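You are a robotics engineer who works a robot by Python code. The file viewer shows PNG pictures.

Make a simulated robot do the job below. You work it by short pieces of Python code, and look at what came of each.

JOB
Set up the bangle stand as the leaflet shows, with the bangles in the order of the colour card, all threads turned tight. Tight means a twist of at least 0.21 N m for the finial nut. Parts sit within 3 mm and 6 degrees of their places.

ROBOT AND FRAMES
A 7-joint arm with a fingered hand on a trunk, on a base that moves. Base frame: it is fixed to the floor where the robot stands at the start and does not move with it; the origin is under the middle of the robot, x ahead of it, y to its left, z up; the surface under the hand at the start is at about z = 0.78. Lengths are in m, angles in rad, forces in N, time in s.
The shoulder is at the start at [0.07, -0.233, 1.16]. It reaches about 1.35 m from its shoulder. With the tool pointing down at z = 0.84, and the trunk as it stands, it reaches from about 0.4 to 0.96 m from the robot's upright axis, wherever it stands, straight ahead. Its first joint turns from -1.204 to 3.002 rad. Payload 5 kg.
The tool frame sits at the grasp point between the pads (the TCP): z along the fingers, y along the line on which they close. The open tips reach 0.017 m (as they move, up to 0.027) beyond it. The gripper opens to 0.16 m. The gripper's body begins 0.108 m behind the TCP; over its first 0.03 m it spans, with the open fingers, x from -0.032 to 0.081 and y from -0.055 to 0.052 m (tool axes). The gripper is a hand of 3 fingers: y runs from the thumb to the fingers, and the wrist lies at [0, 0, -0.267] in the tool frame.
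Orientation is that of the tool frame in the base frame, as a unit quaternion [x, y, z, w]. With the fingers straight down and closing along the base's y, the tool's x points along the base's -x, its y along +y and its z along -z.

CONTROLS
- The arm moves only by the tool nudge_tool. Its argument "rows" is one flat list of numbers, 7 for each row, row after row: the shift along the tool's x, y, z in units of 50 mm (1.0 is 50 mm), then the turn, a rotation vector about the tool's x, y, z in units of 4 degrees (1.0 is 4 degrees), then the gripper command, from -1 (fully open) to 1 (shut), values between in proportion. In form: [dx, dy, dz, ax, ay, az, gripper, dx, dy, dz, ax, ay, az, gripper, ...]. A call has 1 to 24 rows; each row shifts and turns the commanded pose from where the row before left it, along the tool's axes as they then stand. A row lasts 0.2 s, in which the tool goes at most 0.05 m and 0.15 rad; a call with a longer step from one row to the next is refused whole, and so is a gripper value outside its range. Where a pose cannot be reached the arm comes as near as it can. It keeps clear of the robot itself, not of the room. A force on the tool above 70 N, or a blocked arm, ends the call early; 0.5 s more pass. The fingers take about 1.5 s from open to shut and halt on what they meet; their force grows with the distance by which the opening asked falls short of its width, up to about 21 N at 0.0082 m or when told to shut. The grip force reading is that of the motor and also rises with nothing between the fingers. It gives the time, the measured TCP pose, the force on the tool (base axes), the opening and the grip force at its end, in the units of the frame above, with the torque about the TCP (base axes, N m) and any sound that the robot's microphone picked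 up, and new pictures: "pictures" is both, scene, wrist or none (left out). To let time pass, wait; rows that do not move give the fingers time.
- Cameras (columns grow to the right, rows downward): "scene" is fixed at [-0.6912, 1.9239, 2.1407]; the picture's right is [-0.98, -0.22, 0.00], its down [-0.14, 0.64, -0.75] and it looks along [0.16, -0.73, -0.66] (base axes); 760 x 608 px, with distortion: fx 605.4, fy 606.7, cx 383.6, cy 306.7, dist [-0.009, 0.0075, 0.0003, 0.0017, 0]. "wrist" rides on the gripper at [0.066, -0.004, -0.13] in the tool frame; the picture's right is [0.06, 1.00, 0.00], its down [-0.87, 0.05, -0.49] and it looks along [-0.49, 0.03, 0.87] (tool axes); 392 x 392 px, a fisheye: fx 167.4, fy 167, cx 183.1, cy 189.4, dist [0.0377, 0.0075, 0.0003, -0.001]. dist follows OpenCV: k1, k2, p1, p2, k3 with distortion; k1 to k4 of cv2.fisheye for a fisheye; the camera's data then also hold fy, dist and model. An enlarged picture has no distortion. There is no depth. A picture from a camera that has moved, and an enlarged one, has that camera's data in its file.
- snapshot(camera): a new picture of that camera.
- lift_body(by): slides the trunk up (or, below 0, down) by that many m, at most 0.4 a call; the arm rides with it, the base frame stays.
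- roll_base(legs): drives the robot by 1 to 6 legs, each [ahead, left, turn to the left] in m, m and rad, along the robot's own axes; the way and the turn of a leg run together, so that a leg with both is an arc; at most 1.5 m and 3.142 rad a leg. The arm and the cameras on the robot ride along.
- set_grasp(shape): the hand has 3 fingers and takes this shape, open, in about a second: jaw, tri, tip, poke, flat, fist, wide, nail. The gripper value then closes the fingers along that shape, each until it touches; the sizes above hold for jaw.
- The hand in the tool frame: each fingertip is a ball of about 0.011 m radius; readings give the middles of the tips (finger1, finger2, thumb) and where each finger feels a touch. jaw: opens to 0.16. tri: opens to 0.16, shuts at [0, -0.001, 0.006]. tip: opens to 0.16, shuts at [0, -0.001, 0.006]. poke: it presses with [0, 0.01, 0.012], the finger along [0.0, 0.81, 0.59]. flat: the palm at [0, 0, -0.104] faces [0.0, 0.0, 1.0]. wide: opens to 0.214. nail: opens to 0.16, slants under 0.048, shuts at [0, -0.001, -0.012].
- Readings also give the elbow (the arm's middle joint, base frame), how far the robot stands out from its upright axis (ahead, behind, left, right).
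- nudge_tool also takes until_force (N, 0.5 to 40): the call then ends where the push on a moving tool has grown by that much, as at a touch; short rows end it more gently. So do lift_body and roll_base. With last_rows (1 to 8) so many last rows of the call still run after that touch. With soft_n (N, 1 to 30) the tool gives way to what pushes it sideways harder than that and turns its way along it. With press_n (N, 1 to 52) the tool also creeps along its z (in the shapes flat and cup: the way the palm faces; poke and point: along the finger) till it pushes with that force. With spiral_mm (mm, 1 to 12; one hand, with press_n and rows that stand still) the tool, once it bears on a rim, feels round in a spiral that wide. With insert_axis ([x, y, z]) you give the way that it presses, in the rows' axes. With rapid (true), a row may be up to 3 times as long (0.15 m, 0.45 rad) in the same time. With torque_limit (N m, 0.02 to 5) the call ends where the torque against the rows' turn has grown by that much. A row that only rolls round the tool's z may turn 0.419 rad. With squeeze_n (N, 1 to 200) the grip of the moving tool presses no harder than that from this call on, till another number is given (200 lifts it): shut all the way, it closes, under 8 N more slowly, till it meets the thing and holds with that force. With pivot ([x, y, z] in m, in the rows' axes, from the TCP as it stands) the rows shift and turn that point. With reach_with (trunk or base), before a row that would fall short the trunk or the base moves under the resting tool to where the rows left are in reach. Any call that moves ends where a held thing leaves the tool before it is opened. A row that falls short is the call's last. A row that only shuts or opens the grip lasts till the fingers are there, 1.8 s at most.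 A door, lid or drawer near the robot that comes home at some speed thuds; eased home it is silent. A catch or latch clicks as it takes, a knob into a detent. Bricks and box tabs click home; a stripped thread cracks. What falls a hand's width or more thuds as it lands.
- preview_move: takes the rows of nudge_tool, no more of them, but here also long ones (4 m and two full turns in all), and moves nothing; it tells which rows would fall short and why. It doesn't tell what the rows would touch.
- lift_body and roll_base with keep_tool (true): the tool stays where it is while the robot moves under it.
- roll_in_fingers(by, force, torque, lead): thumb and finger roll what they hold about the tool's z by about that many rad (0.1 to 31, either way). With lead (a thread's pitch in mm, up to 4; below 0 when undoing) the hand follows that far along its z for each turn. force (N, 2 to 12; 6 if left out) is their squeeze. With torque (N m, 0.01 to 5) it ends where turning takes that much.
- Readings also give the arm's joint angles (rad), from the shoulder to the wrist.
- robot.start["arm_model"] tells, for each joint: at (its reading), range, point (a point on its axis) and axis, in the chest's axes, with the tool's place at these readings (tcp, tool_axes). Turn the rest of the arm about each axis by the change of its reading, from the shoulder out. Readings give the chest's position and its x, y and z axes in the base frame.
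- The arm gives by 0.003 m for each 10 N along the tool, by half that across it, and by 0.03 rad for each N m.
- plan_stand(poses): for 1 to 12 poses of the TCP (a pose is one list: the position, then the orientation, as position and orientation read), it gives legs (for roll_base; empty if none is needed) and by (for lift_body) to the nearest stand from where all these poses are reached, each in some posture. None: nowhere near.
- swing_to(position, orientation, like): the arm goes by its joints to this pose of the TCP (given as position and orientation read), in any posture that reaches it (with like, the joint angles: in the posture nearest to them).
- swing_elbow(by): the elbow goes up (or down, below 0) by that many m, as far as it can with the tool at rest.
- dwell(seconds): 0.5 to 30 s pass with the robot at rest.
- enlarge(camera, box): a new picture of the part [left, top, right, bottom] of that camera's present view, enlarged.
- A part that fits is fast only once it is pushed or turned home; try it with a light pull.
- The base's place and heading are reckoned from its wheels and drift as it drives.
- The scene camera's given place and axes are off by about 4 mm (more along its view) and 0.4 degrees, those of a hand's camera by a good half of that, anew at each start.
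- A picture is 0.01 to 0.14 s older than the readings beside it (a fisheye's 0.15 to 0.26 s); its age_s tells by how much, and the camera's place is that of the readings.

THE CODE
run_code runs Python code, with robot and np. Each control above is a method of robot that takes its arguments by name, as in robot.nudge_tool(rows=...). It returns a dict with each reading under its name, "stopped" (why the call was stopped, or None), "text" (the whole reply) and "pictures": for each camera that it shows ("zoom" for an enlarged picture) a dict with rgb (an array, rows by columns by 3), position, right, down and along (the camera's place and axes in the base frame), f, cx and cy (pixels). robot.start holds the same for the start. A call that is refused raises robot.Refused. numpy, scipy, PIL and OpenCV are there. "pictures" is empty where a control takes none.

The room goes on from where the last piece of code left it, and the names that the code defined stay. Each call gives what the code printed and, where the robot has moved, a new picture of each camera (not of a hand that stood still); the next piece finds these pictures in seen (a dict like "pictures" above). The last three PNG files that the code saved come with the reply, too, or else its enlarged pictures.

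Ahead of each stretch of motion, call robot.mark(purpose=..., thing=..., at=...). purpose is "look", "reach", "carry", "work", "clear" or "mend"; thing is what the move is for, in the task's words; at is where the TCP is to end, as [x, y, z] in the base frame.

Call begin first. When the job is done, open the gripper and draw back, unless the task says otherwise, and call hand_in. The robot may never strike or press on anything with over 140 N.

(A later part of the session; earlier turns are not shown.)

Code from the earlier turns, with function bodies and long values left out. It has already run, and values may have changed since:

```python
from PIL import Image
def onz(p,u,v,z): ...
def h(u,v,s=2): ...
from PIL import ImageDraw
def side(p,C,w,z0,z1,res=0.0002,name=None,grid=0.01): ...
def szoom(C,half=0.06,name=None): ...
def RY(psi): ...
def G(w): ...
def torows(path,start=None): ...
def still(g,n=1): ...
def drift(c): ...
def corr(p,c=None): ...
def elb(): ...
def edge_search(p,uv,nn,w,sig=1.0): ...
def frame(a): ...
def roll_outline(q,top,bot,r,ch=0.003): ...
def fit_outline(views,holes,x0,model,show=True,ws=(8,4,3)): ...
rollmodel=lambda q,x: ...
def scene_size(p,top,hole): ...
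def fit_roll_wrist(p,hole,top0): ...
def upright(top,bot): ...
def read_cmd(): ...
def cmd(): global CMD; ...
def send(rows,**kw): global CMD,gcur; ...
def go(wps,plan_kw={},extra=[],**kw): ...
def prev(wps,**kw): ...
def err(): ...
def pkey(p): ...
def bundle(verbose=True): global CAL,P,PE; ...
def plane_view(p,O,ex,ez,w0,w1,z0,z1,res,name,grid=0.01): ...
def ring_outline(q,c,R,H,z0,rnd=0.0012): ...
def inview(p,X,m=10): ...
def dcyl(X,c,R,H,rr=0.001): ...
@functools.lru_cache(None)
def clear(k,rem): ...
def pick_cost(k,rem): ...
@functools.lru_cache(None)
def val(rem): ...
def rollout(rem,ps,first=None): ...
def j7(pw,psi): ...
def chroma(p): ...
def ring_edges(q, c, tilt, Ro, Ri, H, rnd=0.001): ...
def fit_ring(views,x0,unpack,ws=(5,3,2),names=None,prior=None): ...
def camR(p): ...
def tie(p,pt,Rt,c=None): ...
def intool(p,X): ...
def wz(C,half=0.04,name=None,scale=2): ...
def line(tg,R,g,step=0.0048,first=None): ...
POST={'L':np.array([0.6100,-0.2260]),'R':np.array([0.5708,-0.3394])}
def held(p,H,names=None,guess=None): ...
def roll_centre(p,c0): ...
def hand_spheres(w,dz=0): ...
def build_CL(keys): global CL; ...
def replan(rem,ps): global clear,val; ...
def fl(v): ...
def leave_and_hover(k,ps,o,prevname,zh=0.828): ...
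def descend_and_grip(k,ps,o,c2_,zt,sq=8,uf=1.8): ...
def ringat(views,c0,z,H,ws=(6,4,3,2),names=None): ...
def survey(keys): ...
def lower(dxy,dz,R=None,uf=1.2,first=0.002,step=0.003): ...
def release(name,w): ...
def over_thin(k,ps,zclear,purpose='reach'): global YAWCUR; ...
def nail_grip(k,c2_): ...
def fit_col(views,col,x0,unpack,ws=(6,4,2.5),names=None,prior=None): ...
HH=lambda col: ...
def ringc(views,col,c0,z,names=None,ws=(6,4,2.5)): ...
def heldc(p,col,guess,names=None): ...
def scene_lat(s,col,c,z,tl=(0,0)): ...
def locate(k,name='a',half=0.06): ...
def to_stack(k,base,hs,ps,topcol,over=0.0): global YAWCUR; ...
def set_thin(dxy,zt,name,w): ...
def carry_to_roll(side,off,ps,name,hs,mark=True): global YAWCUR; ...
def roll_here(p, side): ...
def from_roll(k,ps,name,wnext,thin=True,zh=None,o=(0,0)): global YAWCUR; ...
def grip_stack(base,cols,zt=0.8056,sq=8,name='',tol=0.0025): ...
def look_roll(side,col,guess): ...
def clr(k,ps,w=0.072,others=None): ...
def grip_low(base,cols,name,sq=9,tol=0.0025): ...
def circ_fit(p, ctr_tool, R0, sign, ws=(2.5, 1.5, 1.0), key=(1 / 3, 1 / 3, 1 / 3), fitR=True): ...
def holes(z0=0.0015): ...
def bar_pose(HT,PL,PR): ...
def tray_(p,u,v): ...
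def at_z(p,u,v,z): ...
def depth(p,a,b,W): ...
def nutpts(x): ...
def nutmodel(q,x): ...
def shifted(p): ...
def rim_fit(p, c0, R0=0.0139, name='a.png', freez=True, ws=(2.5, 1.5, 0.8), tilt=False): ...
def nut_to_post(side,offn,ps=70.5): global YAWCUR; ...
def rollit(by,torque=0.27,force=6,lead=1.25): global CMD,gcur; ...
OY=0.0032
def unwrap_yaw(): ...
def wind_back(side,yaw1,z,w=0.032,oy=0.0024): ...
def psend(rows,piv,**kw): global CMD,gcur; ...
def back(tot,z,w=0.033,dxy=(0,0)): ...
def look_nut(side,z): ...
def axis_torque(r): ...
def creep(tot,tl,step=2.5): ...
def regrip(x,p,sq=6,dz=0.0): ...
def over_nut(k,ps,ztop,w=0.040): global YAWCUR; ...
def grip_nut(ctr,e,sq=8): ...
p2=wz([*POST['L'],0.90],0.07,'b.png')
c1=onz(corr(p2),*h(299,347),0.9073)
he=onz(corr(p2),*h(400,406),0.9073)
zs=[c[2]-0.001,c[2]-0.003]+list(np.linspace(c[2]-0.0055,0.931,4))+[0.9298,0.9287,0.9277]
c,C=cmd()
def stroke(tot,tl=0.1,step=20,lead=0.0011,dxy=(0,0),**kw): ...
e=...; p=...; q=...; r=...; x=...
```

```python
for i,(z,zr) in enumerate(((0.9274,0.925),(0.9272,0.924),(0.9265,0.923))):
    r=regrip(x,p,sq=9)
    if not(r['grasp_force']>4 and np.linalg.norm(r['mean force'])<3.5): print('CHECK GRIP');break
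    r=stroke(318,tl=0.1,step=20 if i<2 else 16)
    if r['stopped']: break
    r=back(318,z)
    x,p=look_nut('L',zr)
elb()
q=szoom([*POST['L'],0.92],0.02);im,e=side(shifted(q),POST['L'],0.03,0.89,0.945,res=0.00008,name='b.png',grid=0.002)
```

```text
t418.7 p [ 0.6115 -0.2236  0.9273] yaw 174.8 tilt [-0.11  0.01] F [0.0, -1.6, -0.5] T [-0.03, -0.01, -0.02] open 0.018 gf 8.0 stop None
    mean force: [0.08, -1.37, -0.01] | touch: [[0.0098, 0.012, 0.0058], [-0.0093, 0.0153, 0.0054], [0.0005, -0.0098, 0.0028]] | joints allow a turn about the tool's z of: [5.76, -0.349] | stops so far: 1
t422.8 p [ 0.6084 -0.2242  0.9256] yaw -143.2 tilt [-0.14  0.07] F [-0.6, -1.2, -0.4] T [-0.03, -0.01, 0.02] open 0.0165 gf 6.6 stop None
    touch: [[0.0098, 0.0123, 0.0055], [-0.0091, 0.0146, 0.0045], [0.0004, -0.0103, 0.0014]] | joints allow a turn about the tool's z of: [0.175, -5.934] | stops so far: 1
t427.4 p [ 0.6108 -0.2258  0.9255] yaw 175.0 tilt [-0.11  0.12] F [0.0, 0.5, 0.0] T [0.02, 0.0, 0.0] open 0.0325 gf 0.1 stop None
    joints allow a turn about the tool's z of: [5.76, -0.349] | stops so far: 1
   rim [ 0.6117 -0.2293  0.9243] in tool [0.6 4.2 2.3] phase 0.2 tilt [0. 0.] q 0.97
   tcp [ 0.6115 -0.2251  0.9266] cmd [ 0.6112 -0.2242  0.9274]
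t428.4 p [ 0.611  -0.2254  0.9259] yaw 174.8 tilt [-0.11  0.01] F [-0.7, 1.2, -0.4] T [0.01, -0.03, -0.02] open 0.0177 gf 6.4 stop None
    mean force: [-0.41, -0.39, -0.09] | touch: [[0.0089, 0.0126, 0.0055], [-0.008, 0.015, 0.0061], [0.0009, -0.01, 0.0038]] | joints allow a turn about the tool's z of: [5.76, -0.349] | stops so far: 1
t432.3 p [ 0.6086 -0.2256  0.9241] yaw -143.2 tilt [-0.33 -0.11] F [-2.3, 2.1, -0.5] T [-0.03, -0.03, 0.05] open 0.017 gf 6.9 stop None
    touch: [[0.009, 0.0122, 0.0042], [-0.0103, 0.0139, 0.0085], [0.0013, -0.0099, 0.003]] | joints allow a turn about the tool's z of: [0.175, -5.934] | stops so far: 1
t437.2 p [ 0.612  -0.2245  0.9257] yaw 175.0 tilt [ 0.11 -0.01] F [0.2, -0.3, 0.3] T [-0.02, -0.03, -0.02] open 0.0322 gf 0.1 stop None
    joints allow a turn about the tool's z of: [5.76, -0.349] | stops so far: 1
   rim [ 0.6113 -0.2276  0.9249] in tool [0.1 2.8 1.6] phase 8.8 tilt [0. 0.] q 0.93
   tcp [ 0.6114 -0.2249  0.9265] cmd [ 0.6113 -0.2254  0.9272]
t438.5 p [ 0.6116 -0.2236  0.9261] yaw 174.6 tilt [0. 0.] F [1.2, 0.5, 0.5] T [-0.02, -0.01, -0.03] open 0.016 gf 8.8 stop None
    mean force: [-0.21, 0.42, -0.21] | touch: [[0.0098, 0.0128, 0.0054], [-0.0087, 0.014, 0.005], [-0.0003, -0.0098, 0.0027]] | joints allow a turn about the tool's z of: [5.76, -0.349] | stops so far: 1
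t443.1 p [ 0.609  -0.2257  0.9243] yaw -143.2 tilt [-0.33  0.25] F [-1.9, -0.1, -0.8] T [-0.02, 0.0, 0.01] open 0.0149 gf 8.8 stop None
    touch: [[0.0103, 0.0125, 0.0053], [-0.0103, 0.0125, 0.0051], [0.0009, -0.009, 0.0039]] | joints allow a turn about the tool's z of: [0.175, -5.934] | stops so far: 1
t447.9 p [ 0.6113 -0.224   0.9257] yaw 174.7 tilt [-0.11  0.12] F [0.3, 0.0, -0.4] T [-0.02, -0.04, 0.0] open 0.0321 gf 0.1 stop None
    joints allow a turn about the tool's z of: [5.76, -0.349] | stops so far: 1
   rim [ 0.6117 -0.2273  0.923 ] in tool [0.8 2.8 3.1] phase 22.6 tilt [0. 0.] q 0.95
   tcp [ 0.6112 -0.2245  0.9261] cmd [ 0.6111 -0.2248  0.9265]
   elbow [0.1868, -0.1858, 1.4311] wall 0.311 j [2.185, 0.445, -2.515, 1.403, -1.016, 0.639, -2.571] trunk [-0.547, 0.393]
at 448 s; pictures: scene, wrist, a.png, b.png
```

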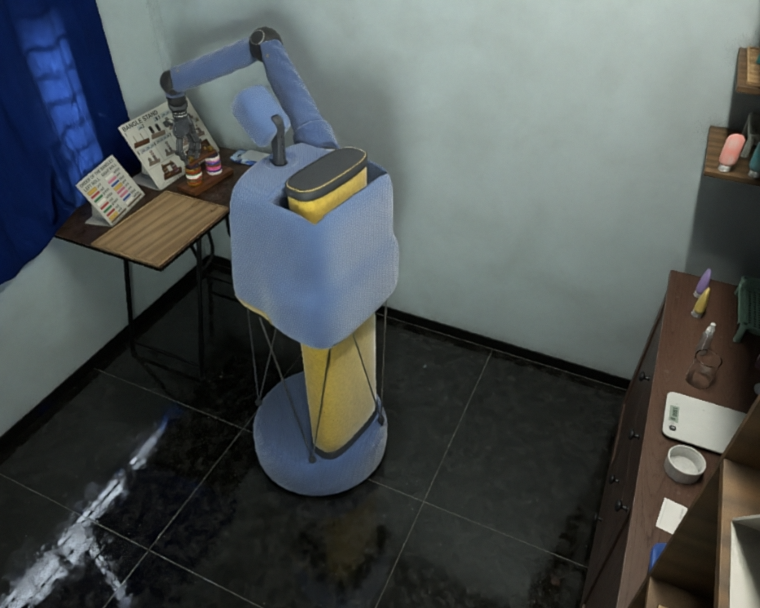

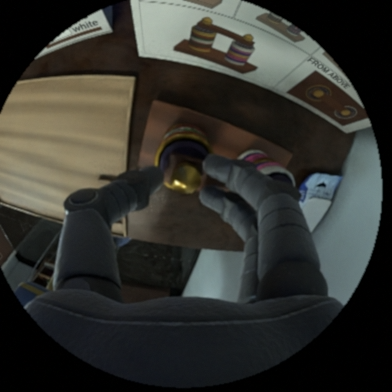

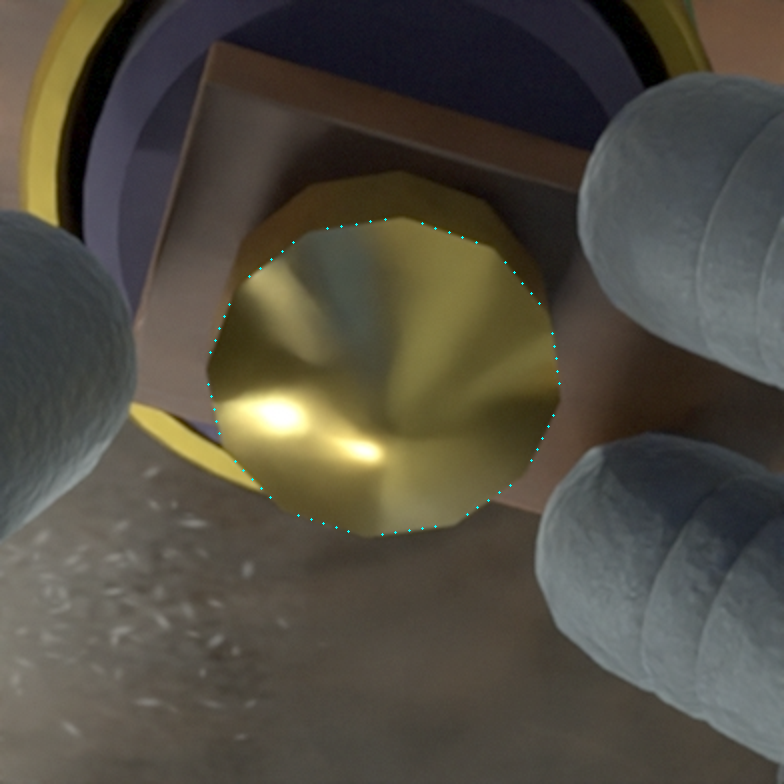

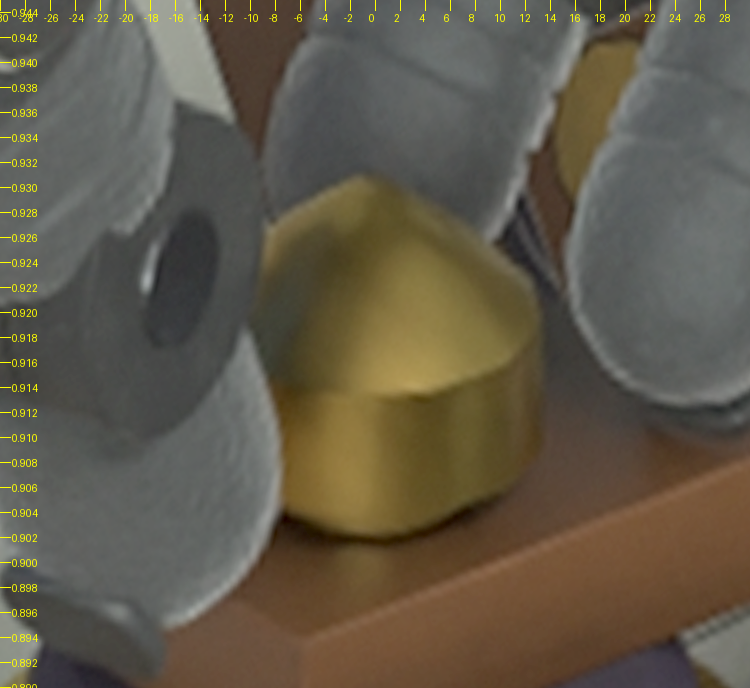

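```python
SREF=szoom([0.59,-0.285,0.83],0.14)
r=regrip(x,p,sq=16,dz=0.0002)
if r['grasp_force']>7 and np.linalg.norm(r['mean force'])<3.5:
    wt=[8]+[15]*12+[10,10,8,8]+[6]*7;print(sum(wt))
    rows=sum([[0,0,float(0.0006*a/360/0.05),0,0,a/4,1.0] for a in wt],[])
    r=psend(rows,[0,OY,0],torque_limit=0.11);print('axis torque %.3f'%axis_torque(r))
    x,p=look_nut('L',0.9218);elb()
```

```text
t449.4 p [ 0.6115 -0.224   0.9253] yaw 174.5 tilt [0.01 0.11] F [-0.9, -0.9, 0.1] T [-0.01, 0.01, -0.01] open 0.0168 gf 16.5 stop None
    mean force: [-0.26, -0.01, -0.24] | touch: [[0.0107, 0.0131, 0.0053], [-0.0088, 0.0137, 0.0048], [-0.0005, -0.0098, 0.0039]] | joints allow a turn about the tool's z of: [5.76, -0.349] | stops so far: 1
266
t453.4 p [ 0.6086 -0.2298  0.9242] yaw -42.1 tilt [-0.21  0.08] F [-1.5, -2.4, -0.2] T [-0.03, 0.02, -0.01] open 0.0163 gf 15.9 stop stopped in row 17: the torque grew by the amount asked; the commanded pose is now the measured one
    touch: [[0.0104, 0.0115, 0.005], [-0.0099, 0.0125, 0.0049], [-0.0001, -0.0109, 0.0056]] | joints allow a turn about the tool's z of: [1.92, -4.189] | stops so far: 1 | stopped in row 17: the torque grew by the amount asked; the commanded pose is now the measured one
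axis torque -0.008
   rim [ 0.6103 -0.2275  0.922 ] in tool [0.6 3.3 2.7] phase 16.7 tilt [ 0. -0.] q 0.67
   tcp [ 0.6086 -0.2303  0.9247] cmd [ 0.6082 -0.23    0.9246]
   elbow [0.1797, -0.2377, 1.356] wall 0.259 j [2.03, 0.559, -2.168, 1.337, -1.333, 0.447, 1.052] trunk [-0.548, 0.392]
at 453 s; pictures: scene, wrist, a.png
```

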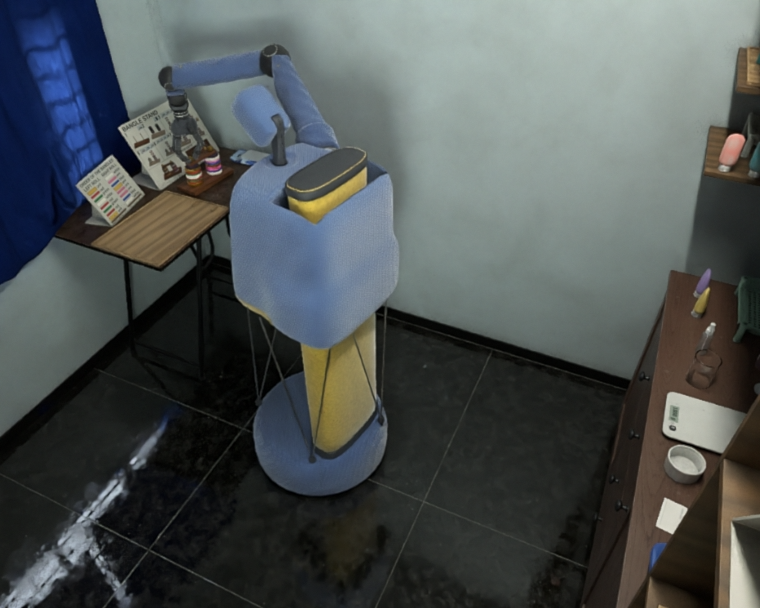

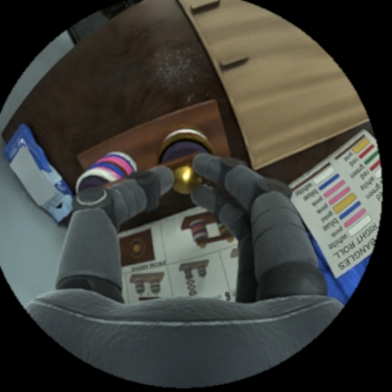

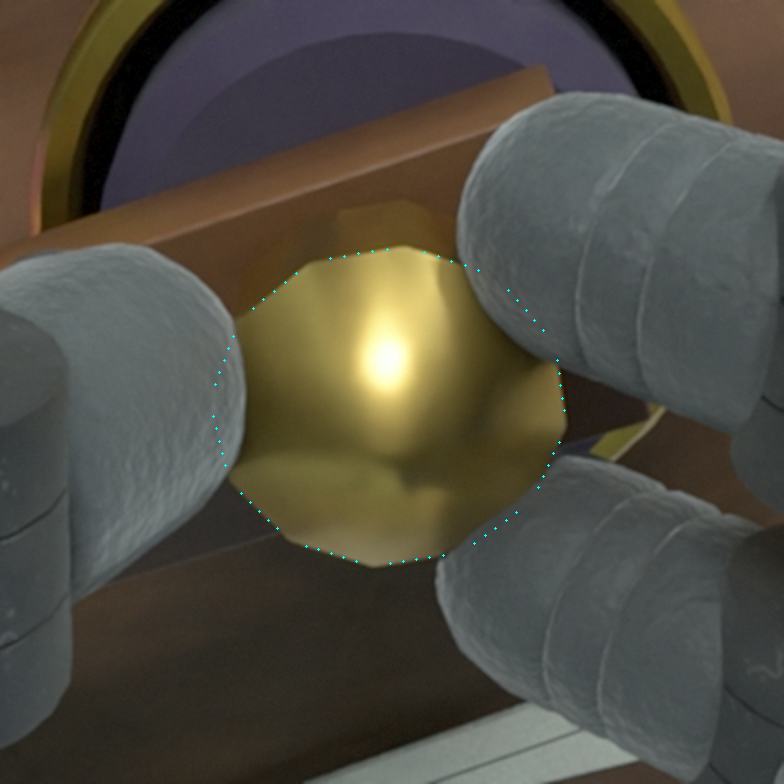

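```python
sh=cmd()[1].inv().apply([-0.0002,-0.0001,0.0005])/0.05
rows=[*map(float,sh),0,0,0.75,1.0]+[0,0,0,0,0,1.25,1.0]*15
r=psend(rows,[0,OY,0],torque_limit=0.14,squeeze_n=19);print('axis torque %.3f'%axis_torque(r))
x,p=look_nut('L',0.9218)
q=szoom([0.59,-0.285,0.83],0.14);Image.fromarray(np.clip(128+2*(q['rgb'].astype(int)-SREF['rgb']),0,255).astype(np.uint8)).save('d.png')
```

```text
t454.5 p [ 0.6081 -0.2297  0.9241] yaw -48.3 tilt [-0.21  0.09] F [3.6, -3.2, 0.0] T [-0.03, 0.07, -0.04] open 0.0163 gf 19.1 stop stopped in row 3: the torque grew by the amount asked; the commanded pose is now the measured one
    touch: [[0.0103, 0.0125, 0.0044], [-0.0103, 0.0135, 0.0043], [0.0001, -0.0097, 0.0053]] | joints allow a turn about the tool's z of: [1.745, -4.189] | stops so far: 1 | stopped in row 3: the torque grew by the amount asked; the commanded pose is now the measured one
axis torque -0.025
   rim [ 0.6106 -0.2271  0.9218] in tool [0.4 3.5 2.7] phase 11.0 tilt [ 0. -0.] q 0.60
   tcp [ 0.6083 -0.2297  0.9245] cmd [ 0.6074 -0.2298  0.9251]
at 454 s; pictures: scene, wrist, a.png, d.png
```

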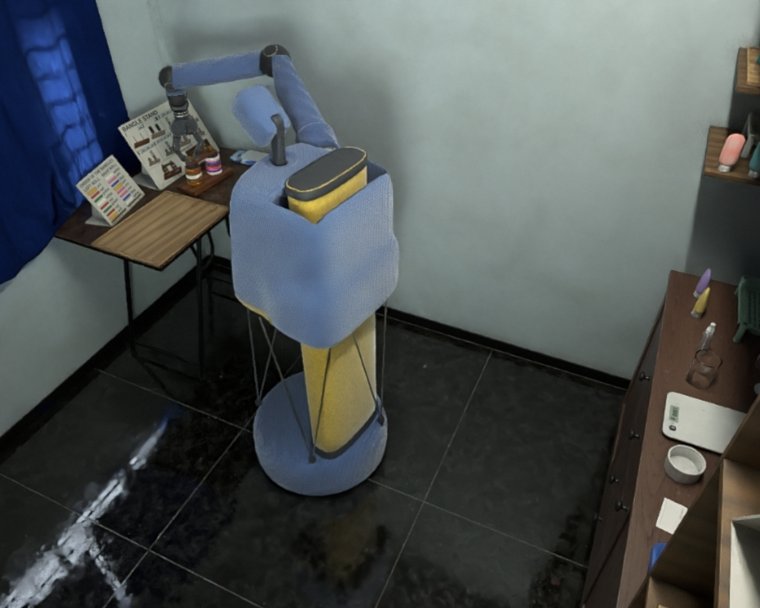

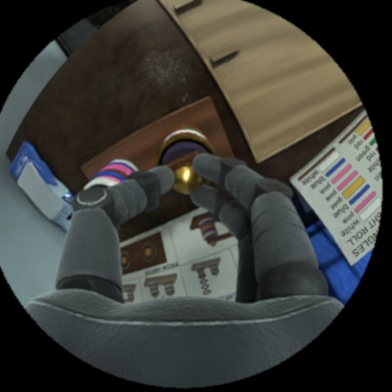

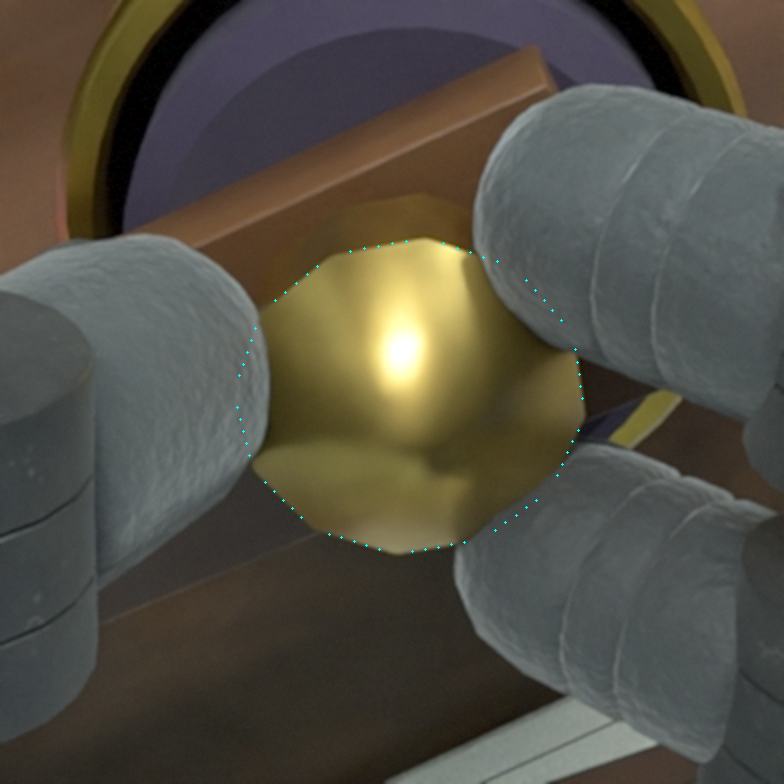

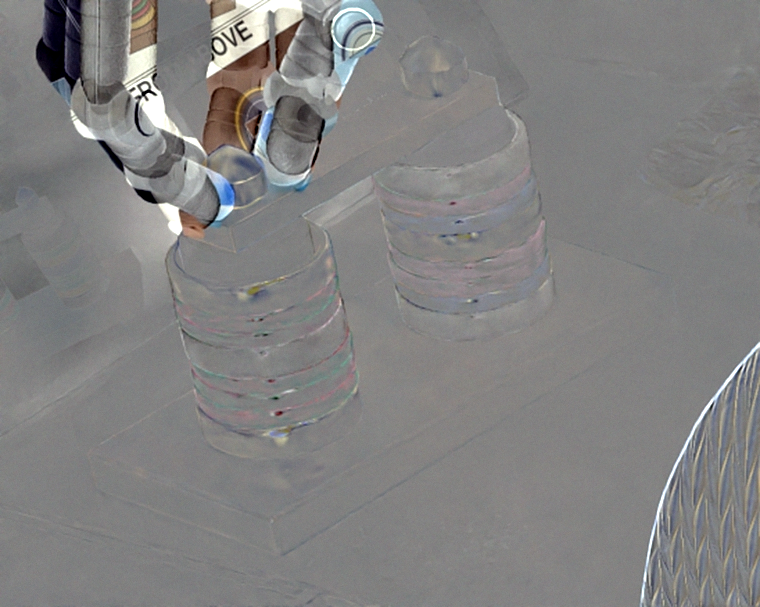

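```python
sh=cmd()[1].inv().apply([0.0005,-0.0004,0.0])/0.05
rows=[*map(float,sh),0,0,0.5,1.0]+[0,0,0,0,0,0.5,1.0]*7
r=psend(rows,[0,OY,0],torque_limit=0.34);print('axis torque %.3f'%axis_torque(r))
x,p=look_nut('L',0.9218)
q=szoom([0.59,-0.285,0.83],0.14);Image.fromarray(np.clip(128+2*(q['rgb'].astype(int)-SREF['rgb']),0,255).astype(np.uint8)).save('d.png')
```

```text
t457.4 p [ 0.6076 -0.2291  0.9235] yaw -63.9 tilt [-0.51  0.05] F [1.8, 1.4, -0.1] T [0.02, 0.01, 0.22] open 0.0164 gf 19.1 stop None
    touch: [[0.0101, 0.0132, 0.0049], [-0.0096, 0.0136, 0.0037], [0.0003, -0.0104, 0.0052]] | joints allow a turn about the tool's z of: [1.571, -4.538] | stops so far: 1
axis torque 0.219
   rim [ 0.6104 -0.2271  0.9223] in tool [0.7 3.8 2.2] phase 25.3 tilt [ 0. -0.] q 0.58
   tcp [ 0.6074 -0.2294  0.9245] cmd [ 0.6074 -0.2295  0.9251]
at 457 s; pictures: scene, wrist, a.png, d.png
```

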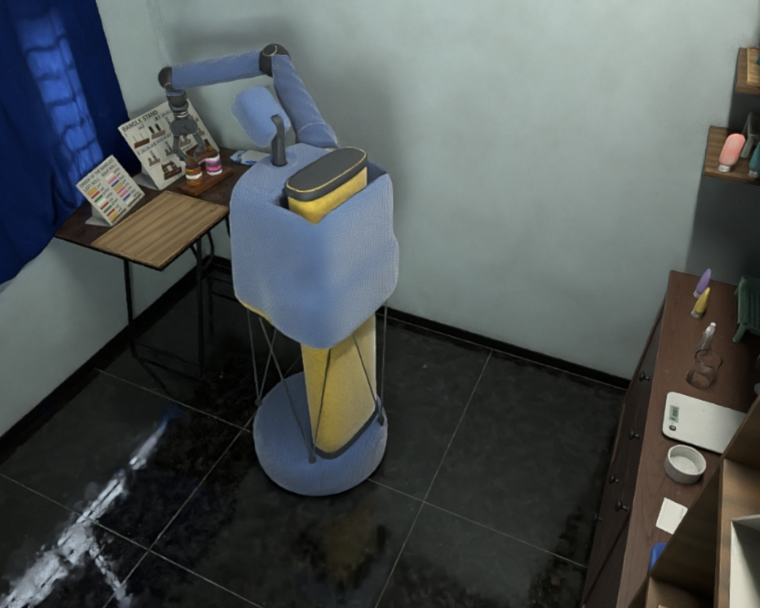

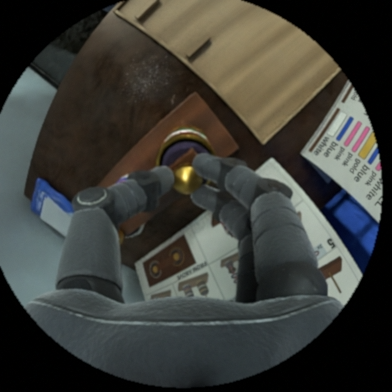

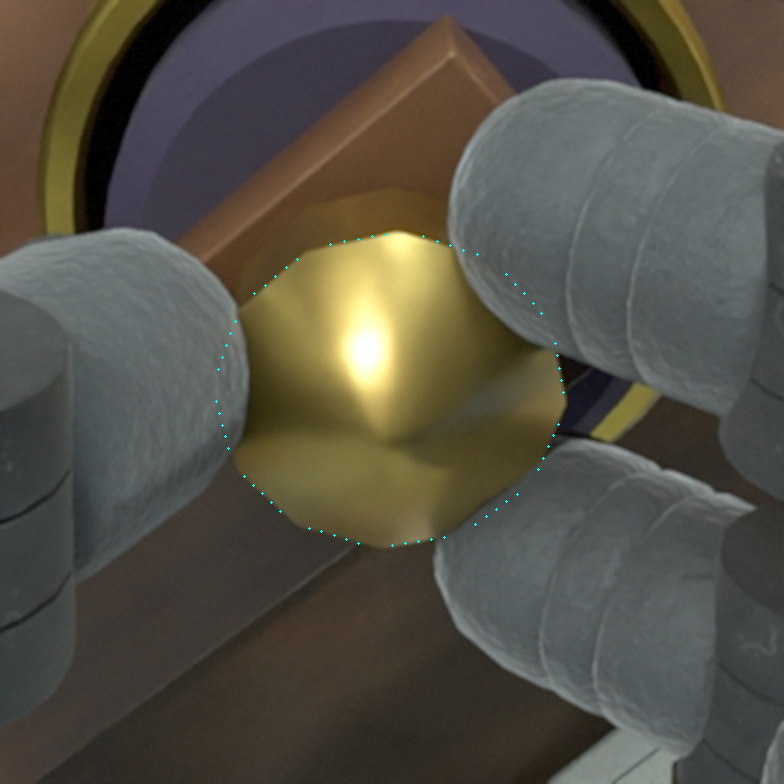

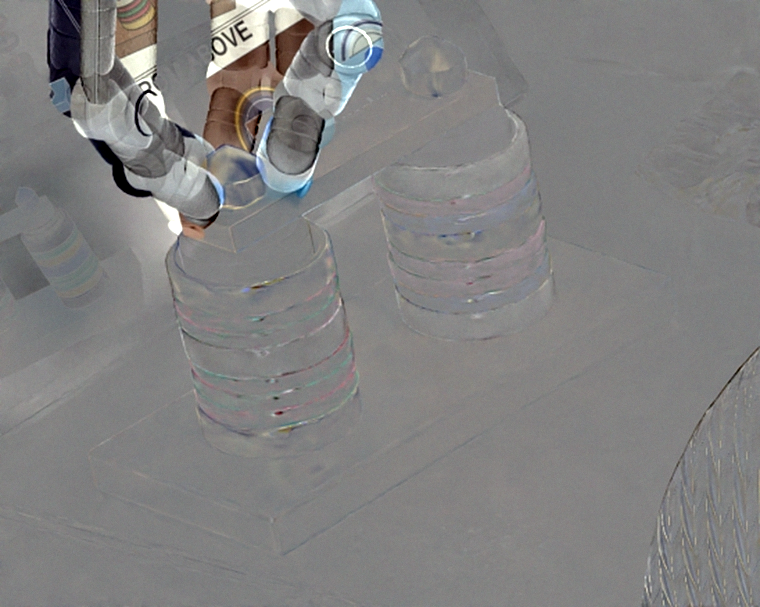

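```python
r=psend([0,0,0,0,0,0.5,1.0]*9,[0,OY,0],torque_limit=0.14);print('axis torque %.3f'%axis_torque(r))
x,p=look_nut('L',0.9218)
q=szoom([0.59,-0.285,0.83],0.14);Image.fromarray(np.clip(128+2*(q['rgb'].astype(int)-SREF['rgb']),0,255).astype(np.uint8)).save('d.png')
```

```text
t460.1 p [ 0.6068 -0.226   0.9238] yaw -81.8 tilt [-0.32 -0.02] F [-1.2, 1.4, 0.5] T [0.04, 0.04, 0.26] open 0.0165 gf 19.6 stop None
    touch: [[0.0097, 0.0132, 0.0037], [-0.0117, 0.0138, 0.0041], [0.0006, -0.0101, 0.0038]] | joints allow a turn about the tool's z of: [1.222, -4.887] | stops so far: 1
axis torque 0.255
   rim [ 0.6115 -0.2265  0.9226] in tool [0.5 4.  2.1] phase 13.2 tilt [-0.  0.] q 0.65
   tcp [ 0.6077 -0.2276  0.9247] cmd [ 0.6071 -0.2285  0.9251]
at 460 s; pictures: scene, wrist, a.png, d.png
```

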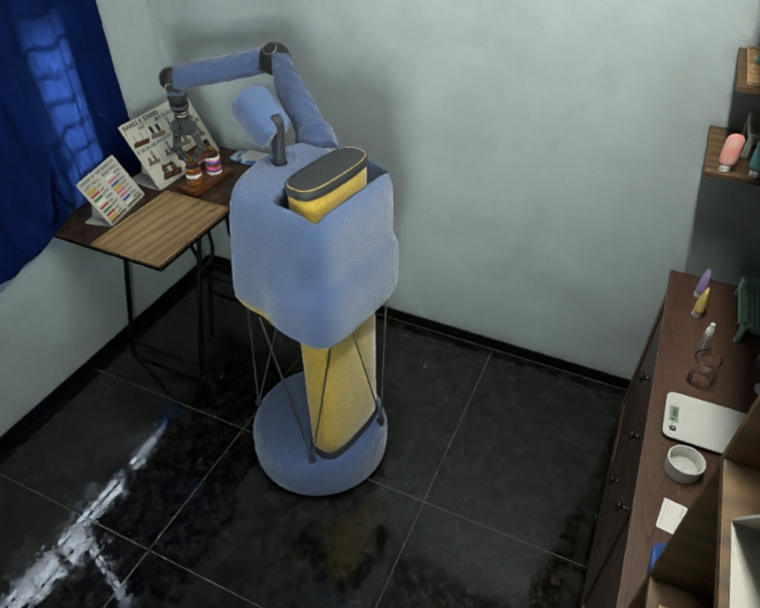

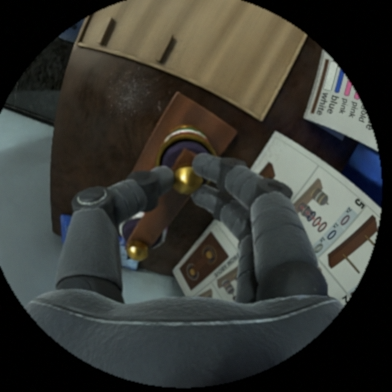

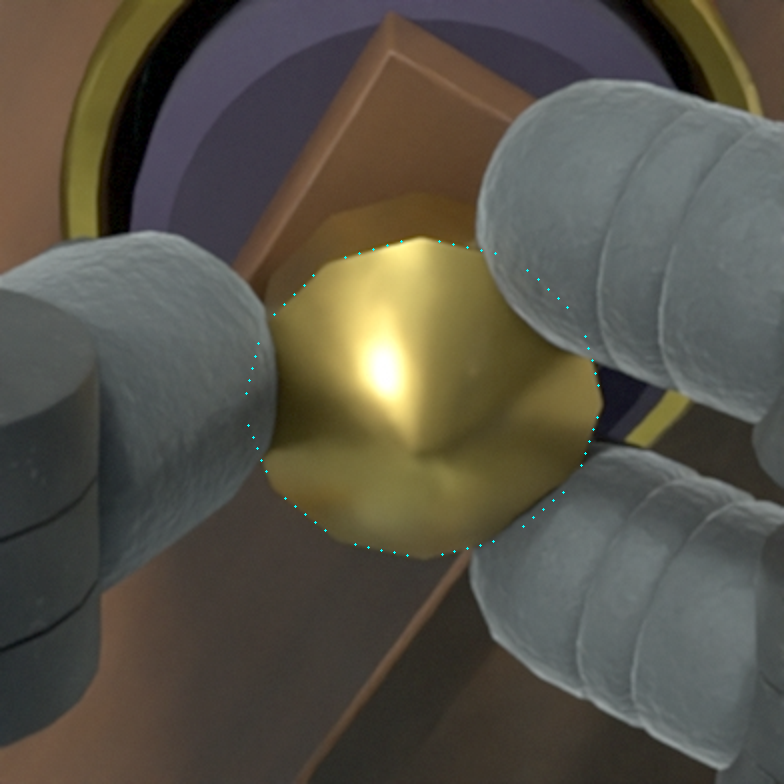

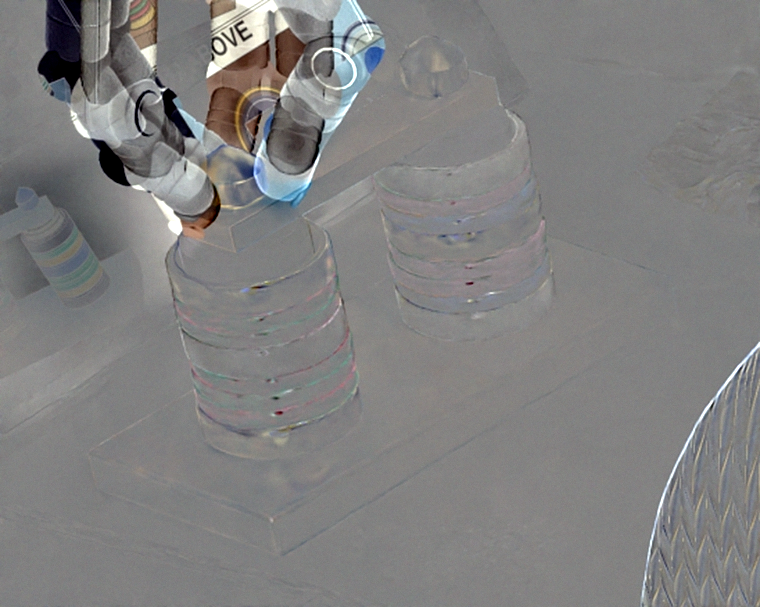

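```python
r=psend([0,0,0,0,0,0.5,1.0]*6,[0,OY,0],torque_limit=0.10);print('axis torque %.3f'%axis_torque(r))
x,p=look_nut('L',0.9218)
q=szoom([0.59,-0.285,0.83],0.14);Image.fromarray(np.clip(128+2*(q['rgb'].astype(int)-SREF['rgb']),0,255).astype(np.uint8)).save('d.png')
```

```text
t461.6 p [ 0.6076 -0.2248  0.9225] yaw -93.7 tilt [-0.32  0.17] F [2.9, 4.5, 0.8] T [0.02, 0.03, 0.27] open 0.0163 gf 19.1 stop None
    touch: [[0.0086, 0.013, 0.0041], [-0.011, 0.0163, 0.0034], [0.0007, -0.0094, 0.004]] | joints allow a turn about the tool's z of: [1.047, -5.061] | stops so far: 1
axis torque 0.255
   rim [ 0.6121 -0.2277  0.9216] in tool [-1.3  4.3  2.4] phase 11.5 tilt [0. 0.] q 0.60
   tcp [ 0.6079 -0.2261  0.924 ] cmd [ 0.6071 -0.2278  0.9251]
at 462 s; pictures: scene, wrist, a.png, d.png
```

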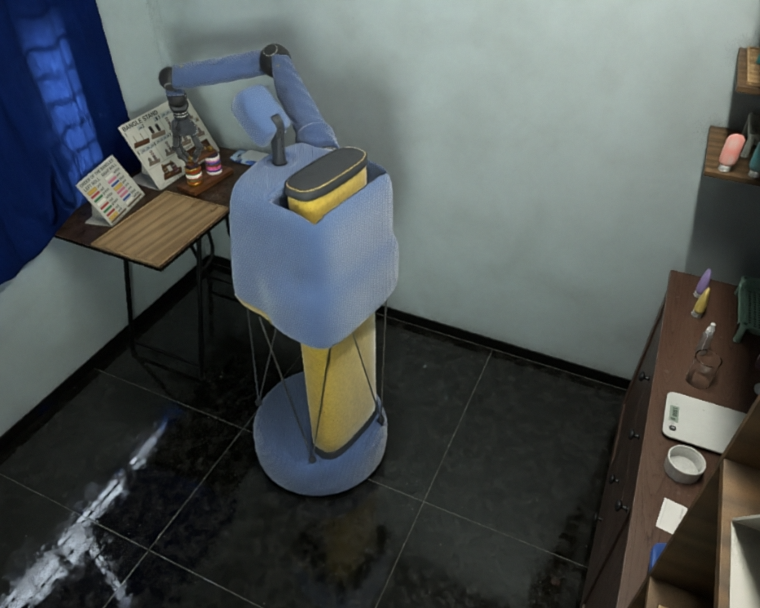

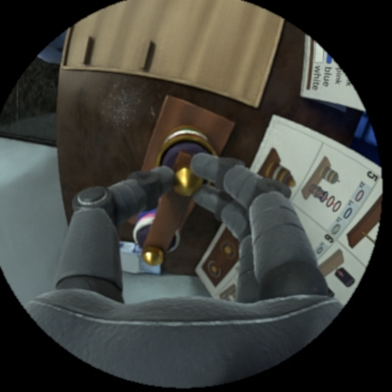

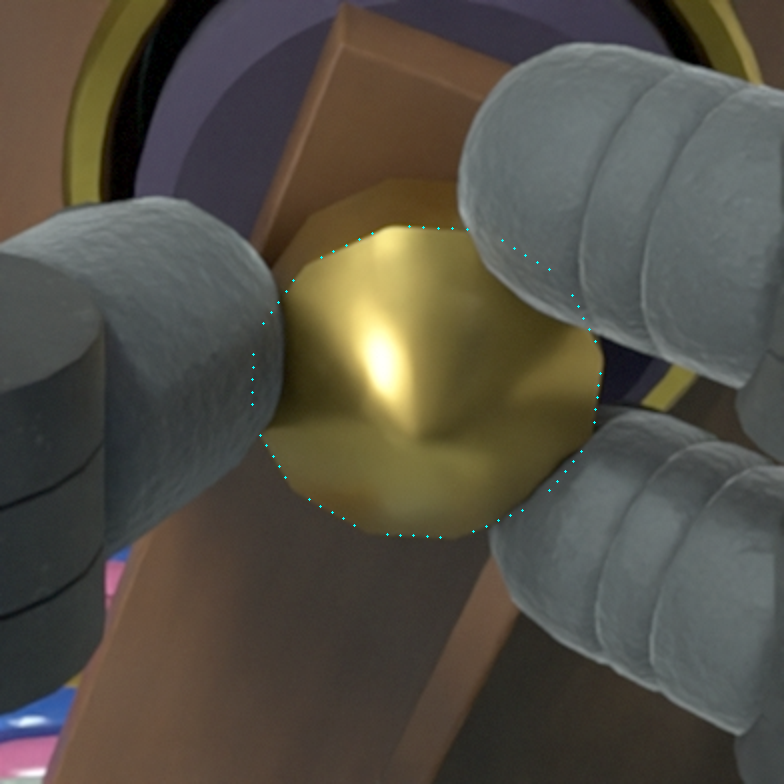

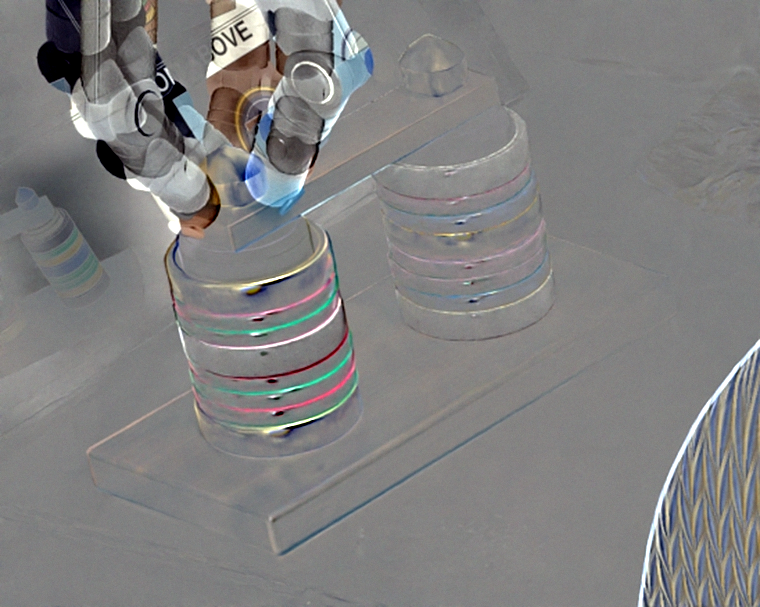

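```python
c,C=cmd();tg=np.array([0.53,-0.02,1.02])
robot.mark(purpose='clear',thing='finial nut on the left post',at=fl(tg))
r=send(still(G(0.040)))
wps=[dict(p=[c[0],c[1],0.995],R=C,r=0.03),dict(p=tg,g=-1.0)]
r=go(wps,plan_kw=dict(vmax=0.04,acc=0.012,v0=0.004),extra=still(-1.0,3));elb()
q=szoom([0.59,-0.285,0.86],0.11,'s.png');pf=wz([0.59,-0.285,0.87],0.12,'a.png')
```

```text
t463.5 p [ 0.6071 -0.2251  0.9229] yaw -93.8 tilt [-0.4   0.26] F [0.7, 0.0, -0.1] T [0.0, 0.0, -0.02] open 0.0413 gf 0.0 stop None
    mean force: [0.73, 1.88, -0.18] | joints allow a turn about the tool's z of: [1.047, -5.061] | stops so far: 1
t466.3 p [ 0.5316 -0.0199  1.0188] yaw -94.3 tilt [-0.25 -0.07] F [-0.3, 0.3, -0.1] T [-0.01, 0.0, 0.05] open 0.16 gf 0.0 stop None
    mean force: [-0.19, 0.26, 0.22] | joints allow a turn about the tool's z of: [0.524, -5.585] | stops so far: 1
   elbow [0.1426, -0.197, 1.4689] wall 0.291 j [2.267, 0.51, -2.147, 1.792, -1.25, 0.536, 2.44] trunk [-0.549, 0.391]
at 466 s; pictures: scene, wrist, s.png, a.png
```

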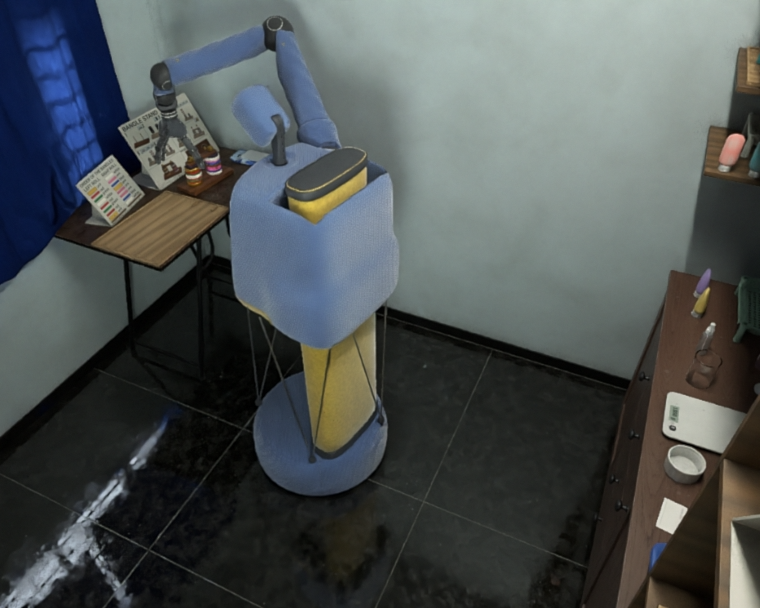

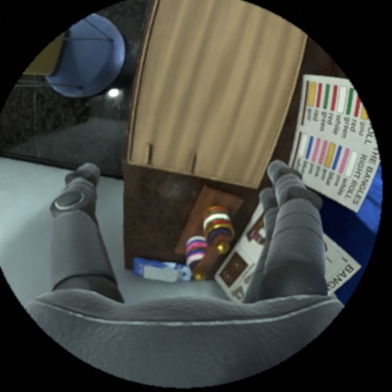

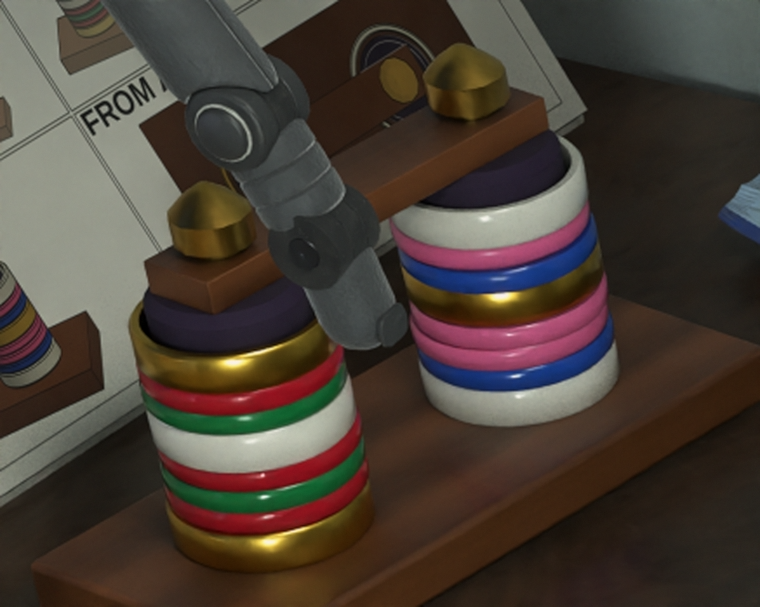

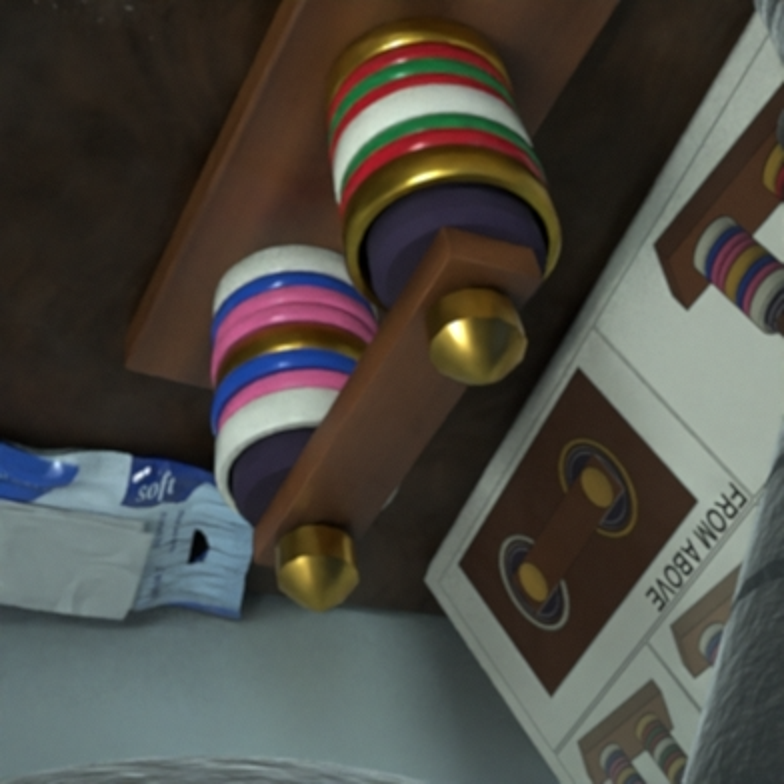

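```python
ORD={'L':['gold','red','green','red','white','green','red','gold'],'R':['white','blue','pink','pink','gold','blue','pink','white']}
outs=[]
for s in 'LR':
    for cam in ('scene','wrist'):
        pic=shifted(szoom([*POST[s],0.86],0.03)) if cam=='scene' else wz([*POST[s],0.865],0.075)
        res=0.00022;w=0.045;z0,z1=0.77,0.95
        im,e=side(pic,POST[s],w,z0,z1,res=res,grid=0.01);d=ImageDraw.Draw(im)
        for v in (-0.0341,0,0.0341): d.line([(v+w)/res,0,(v+w)/res,im.height],fill=(0,255,255))
        outs.append(im)
for nm,(a,b) in zip(('a.png','b.png'),((0,1),(2,3))):
    M_=Image.new('RGB',(outs[a].width*2,outs[a].height));M_.paste(outs[a],(0,0));M_.paste(outs[b],(outs[a].width,0));M_.save(nm)
q=szoom([0.86,0.03,0.87],0.15,'s.png')
```

```text
at 466 s; pictures: a.png, b.png, s.png
```

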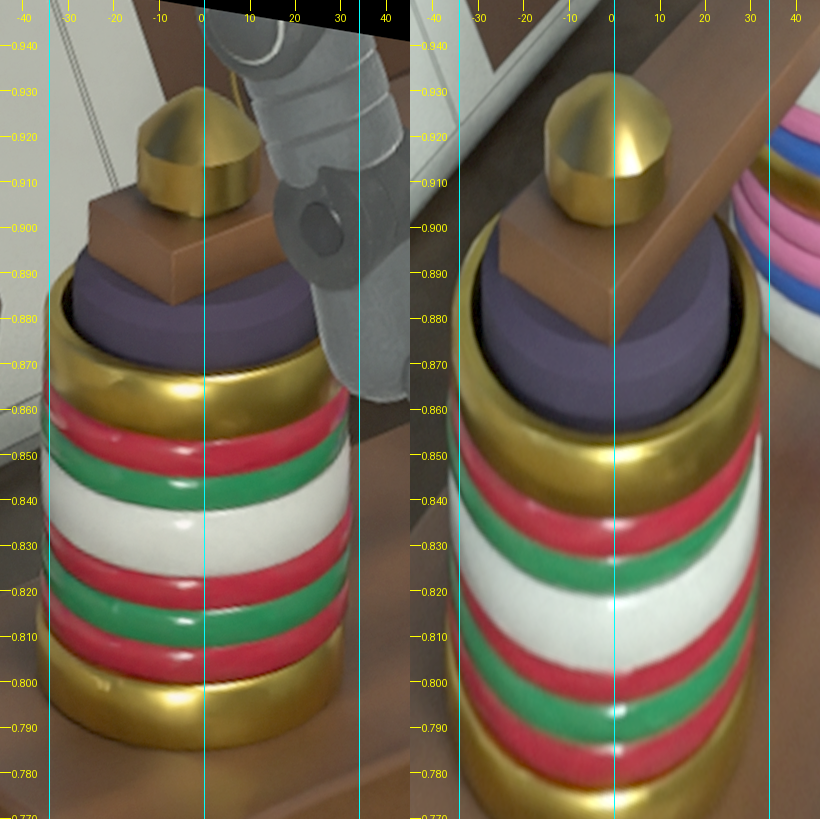

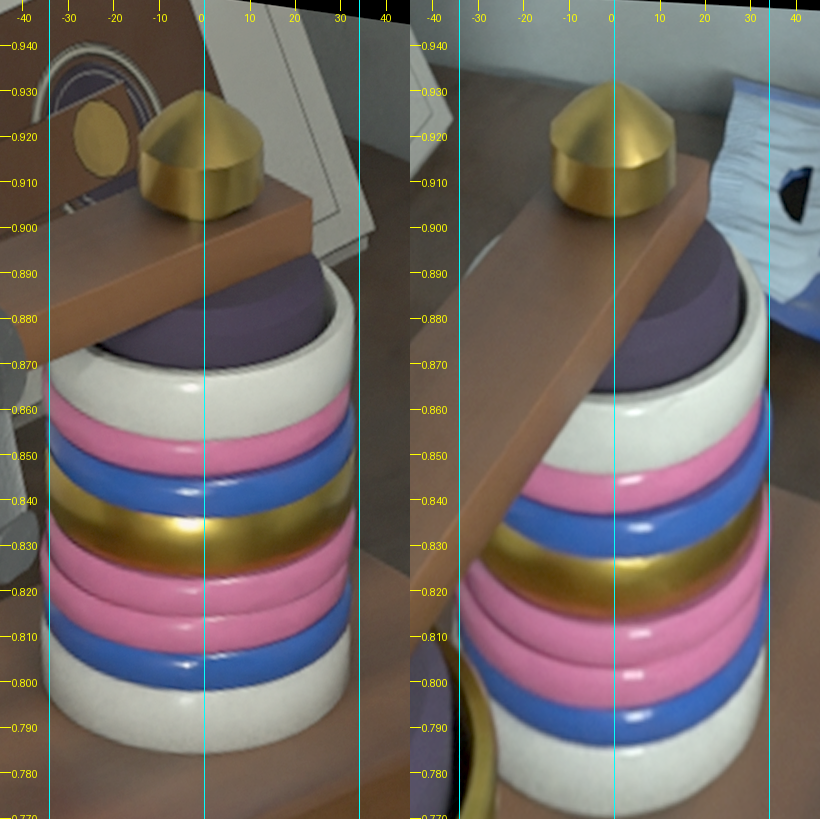

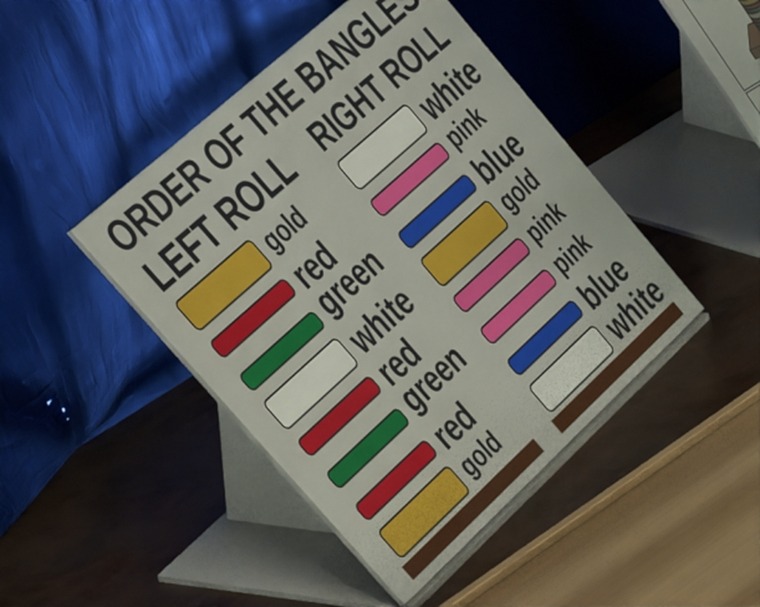

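Request:
hand_in()

```text
Handed in.
```

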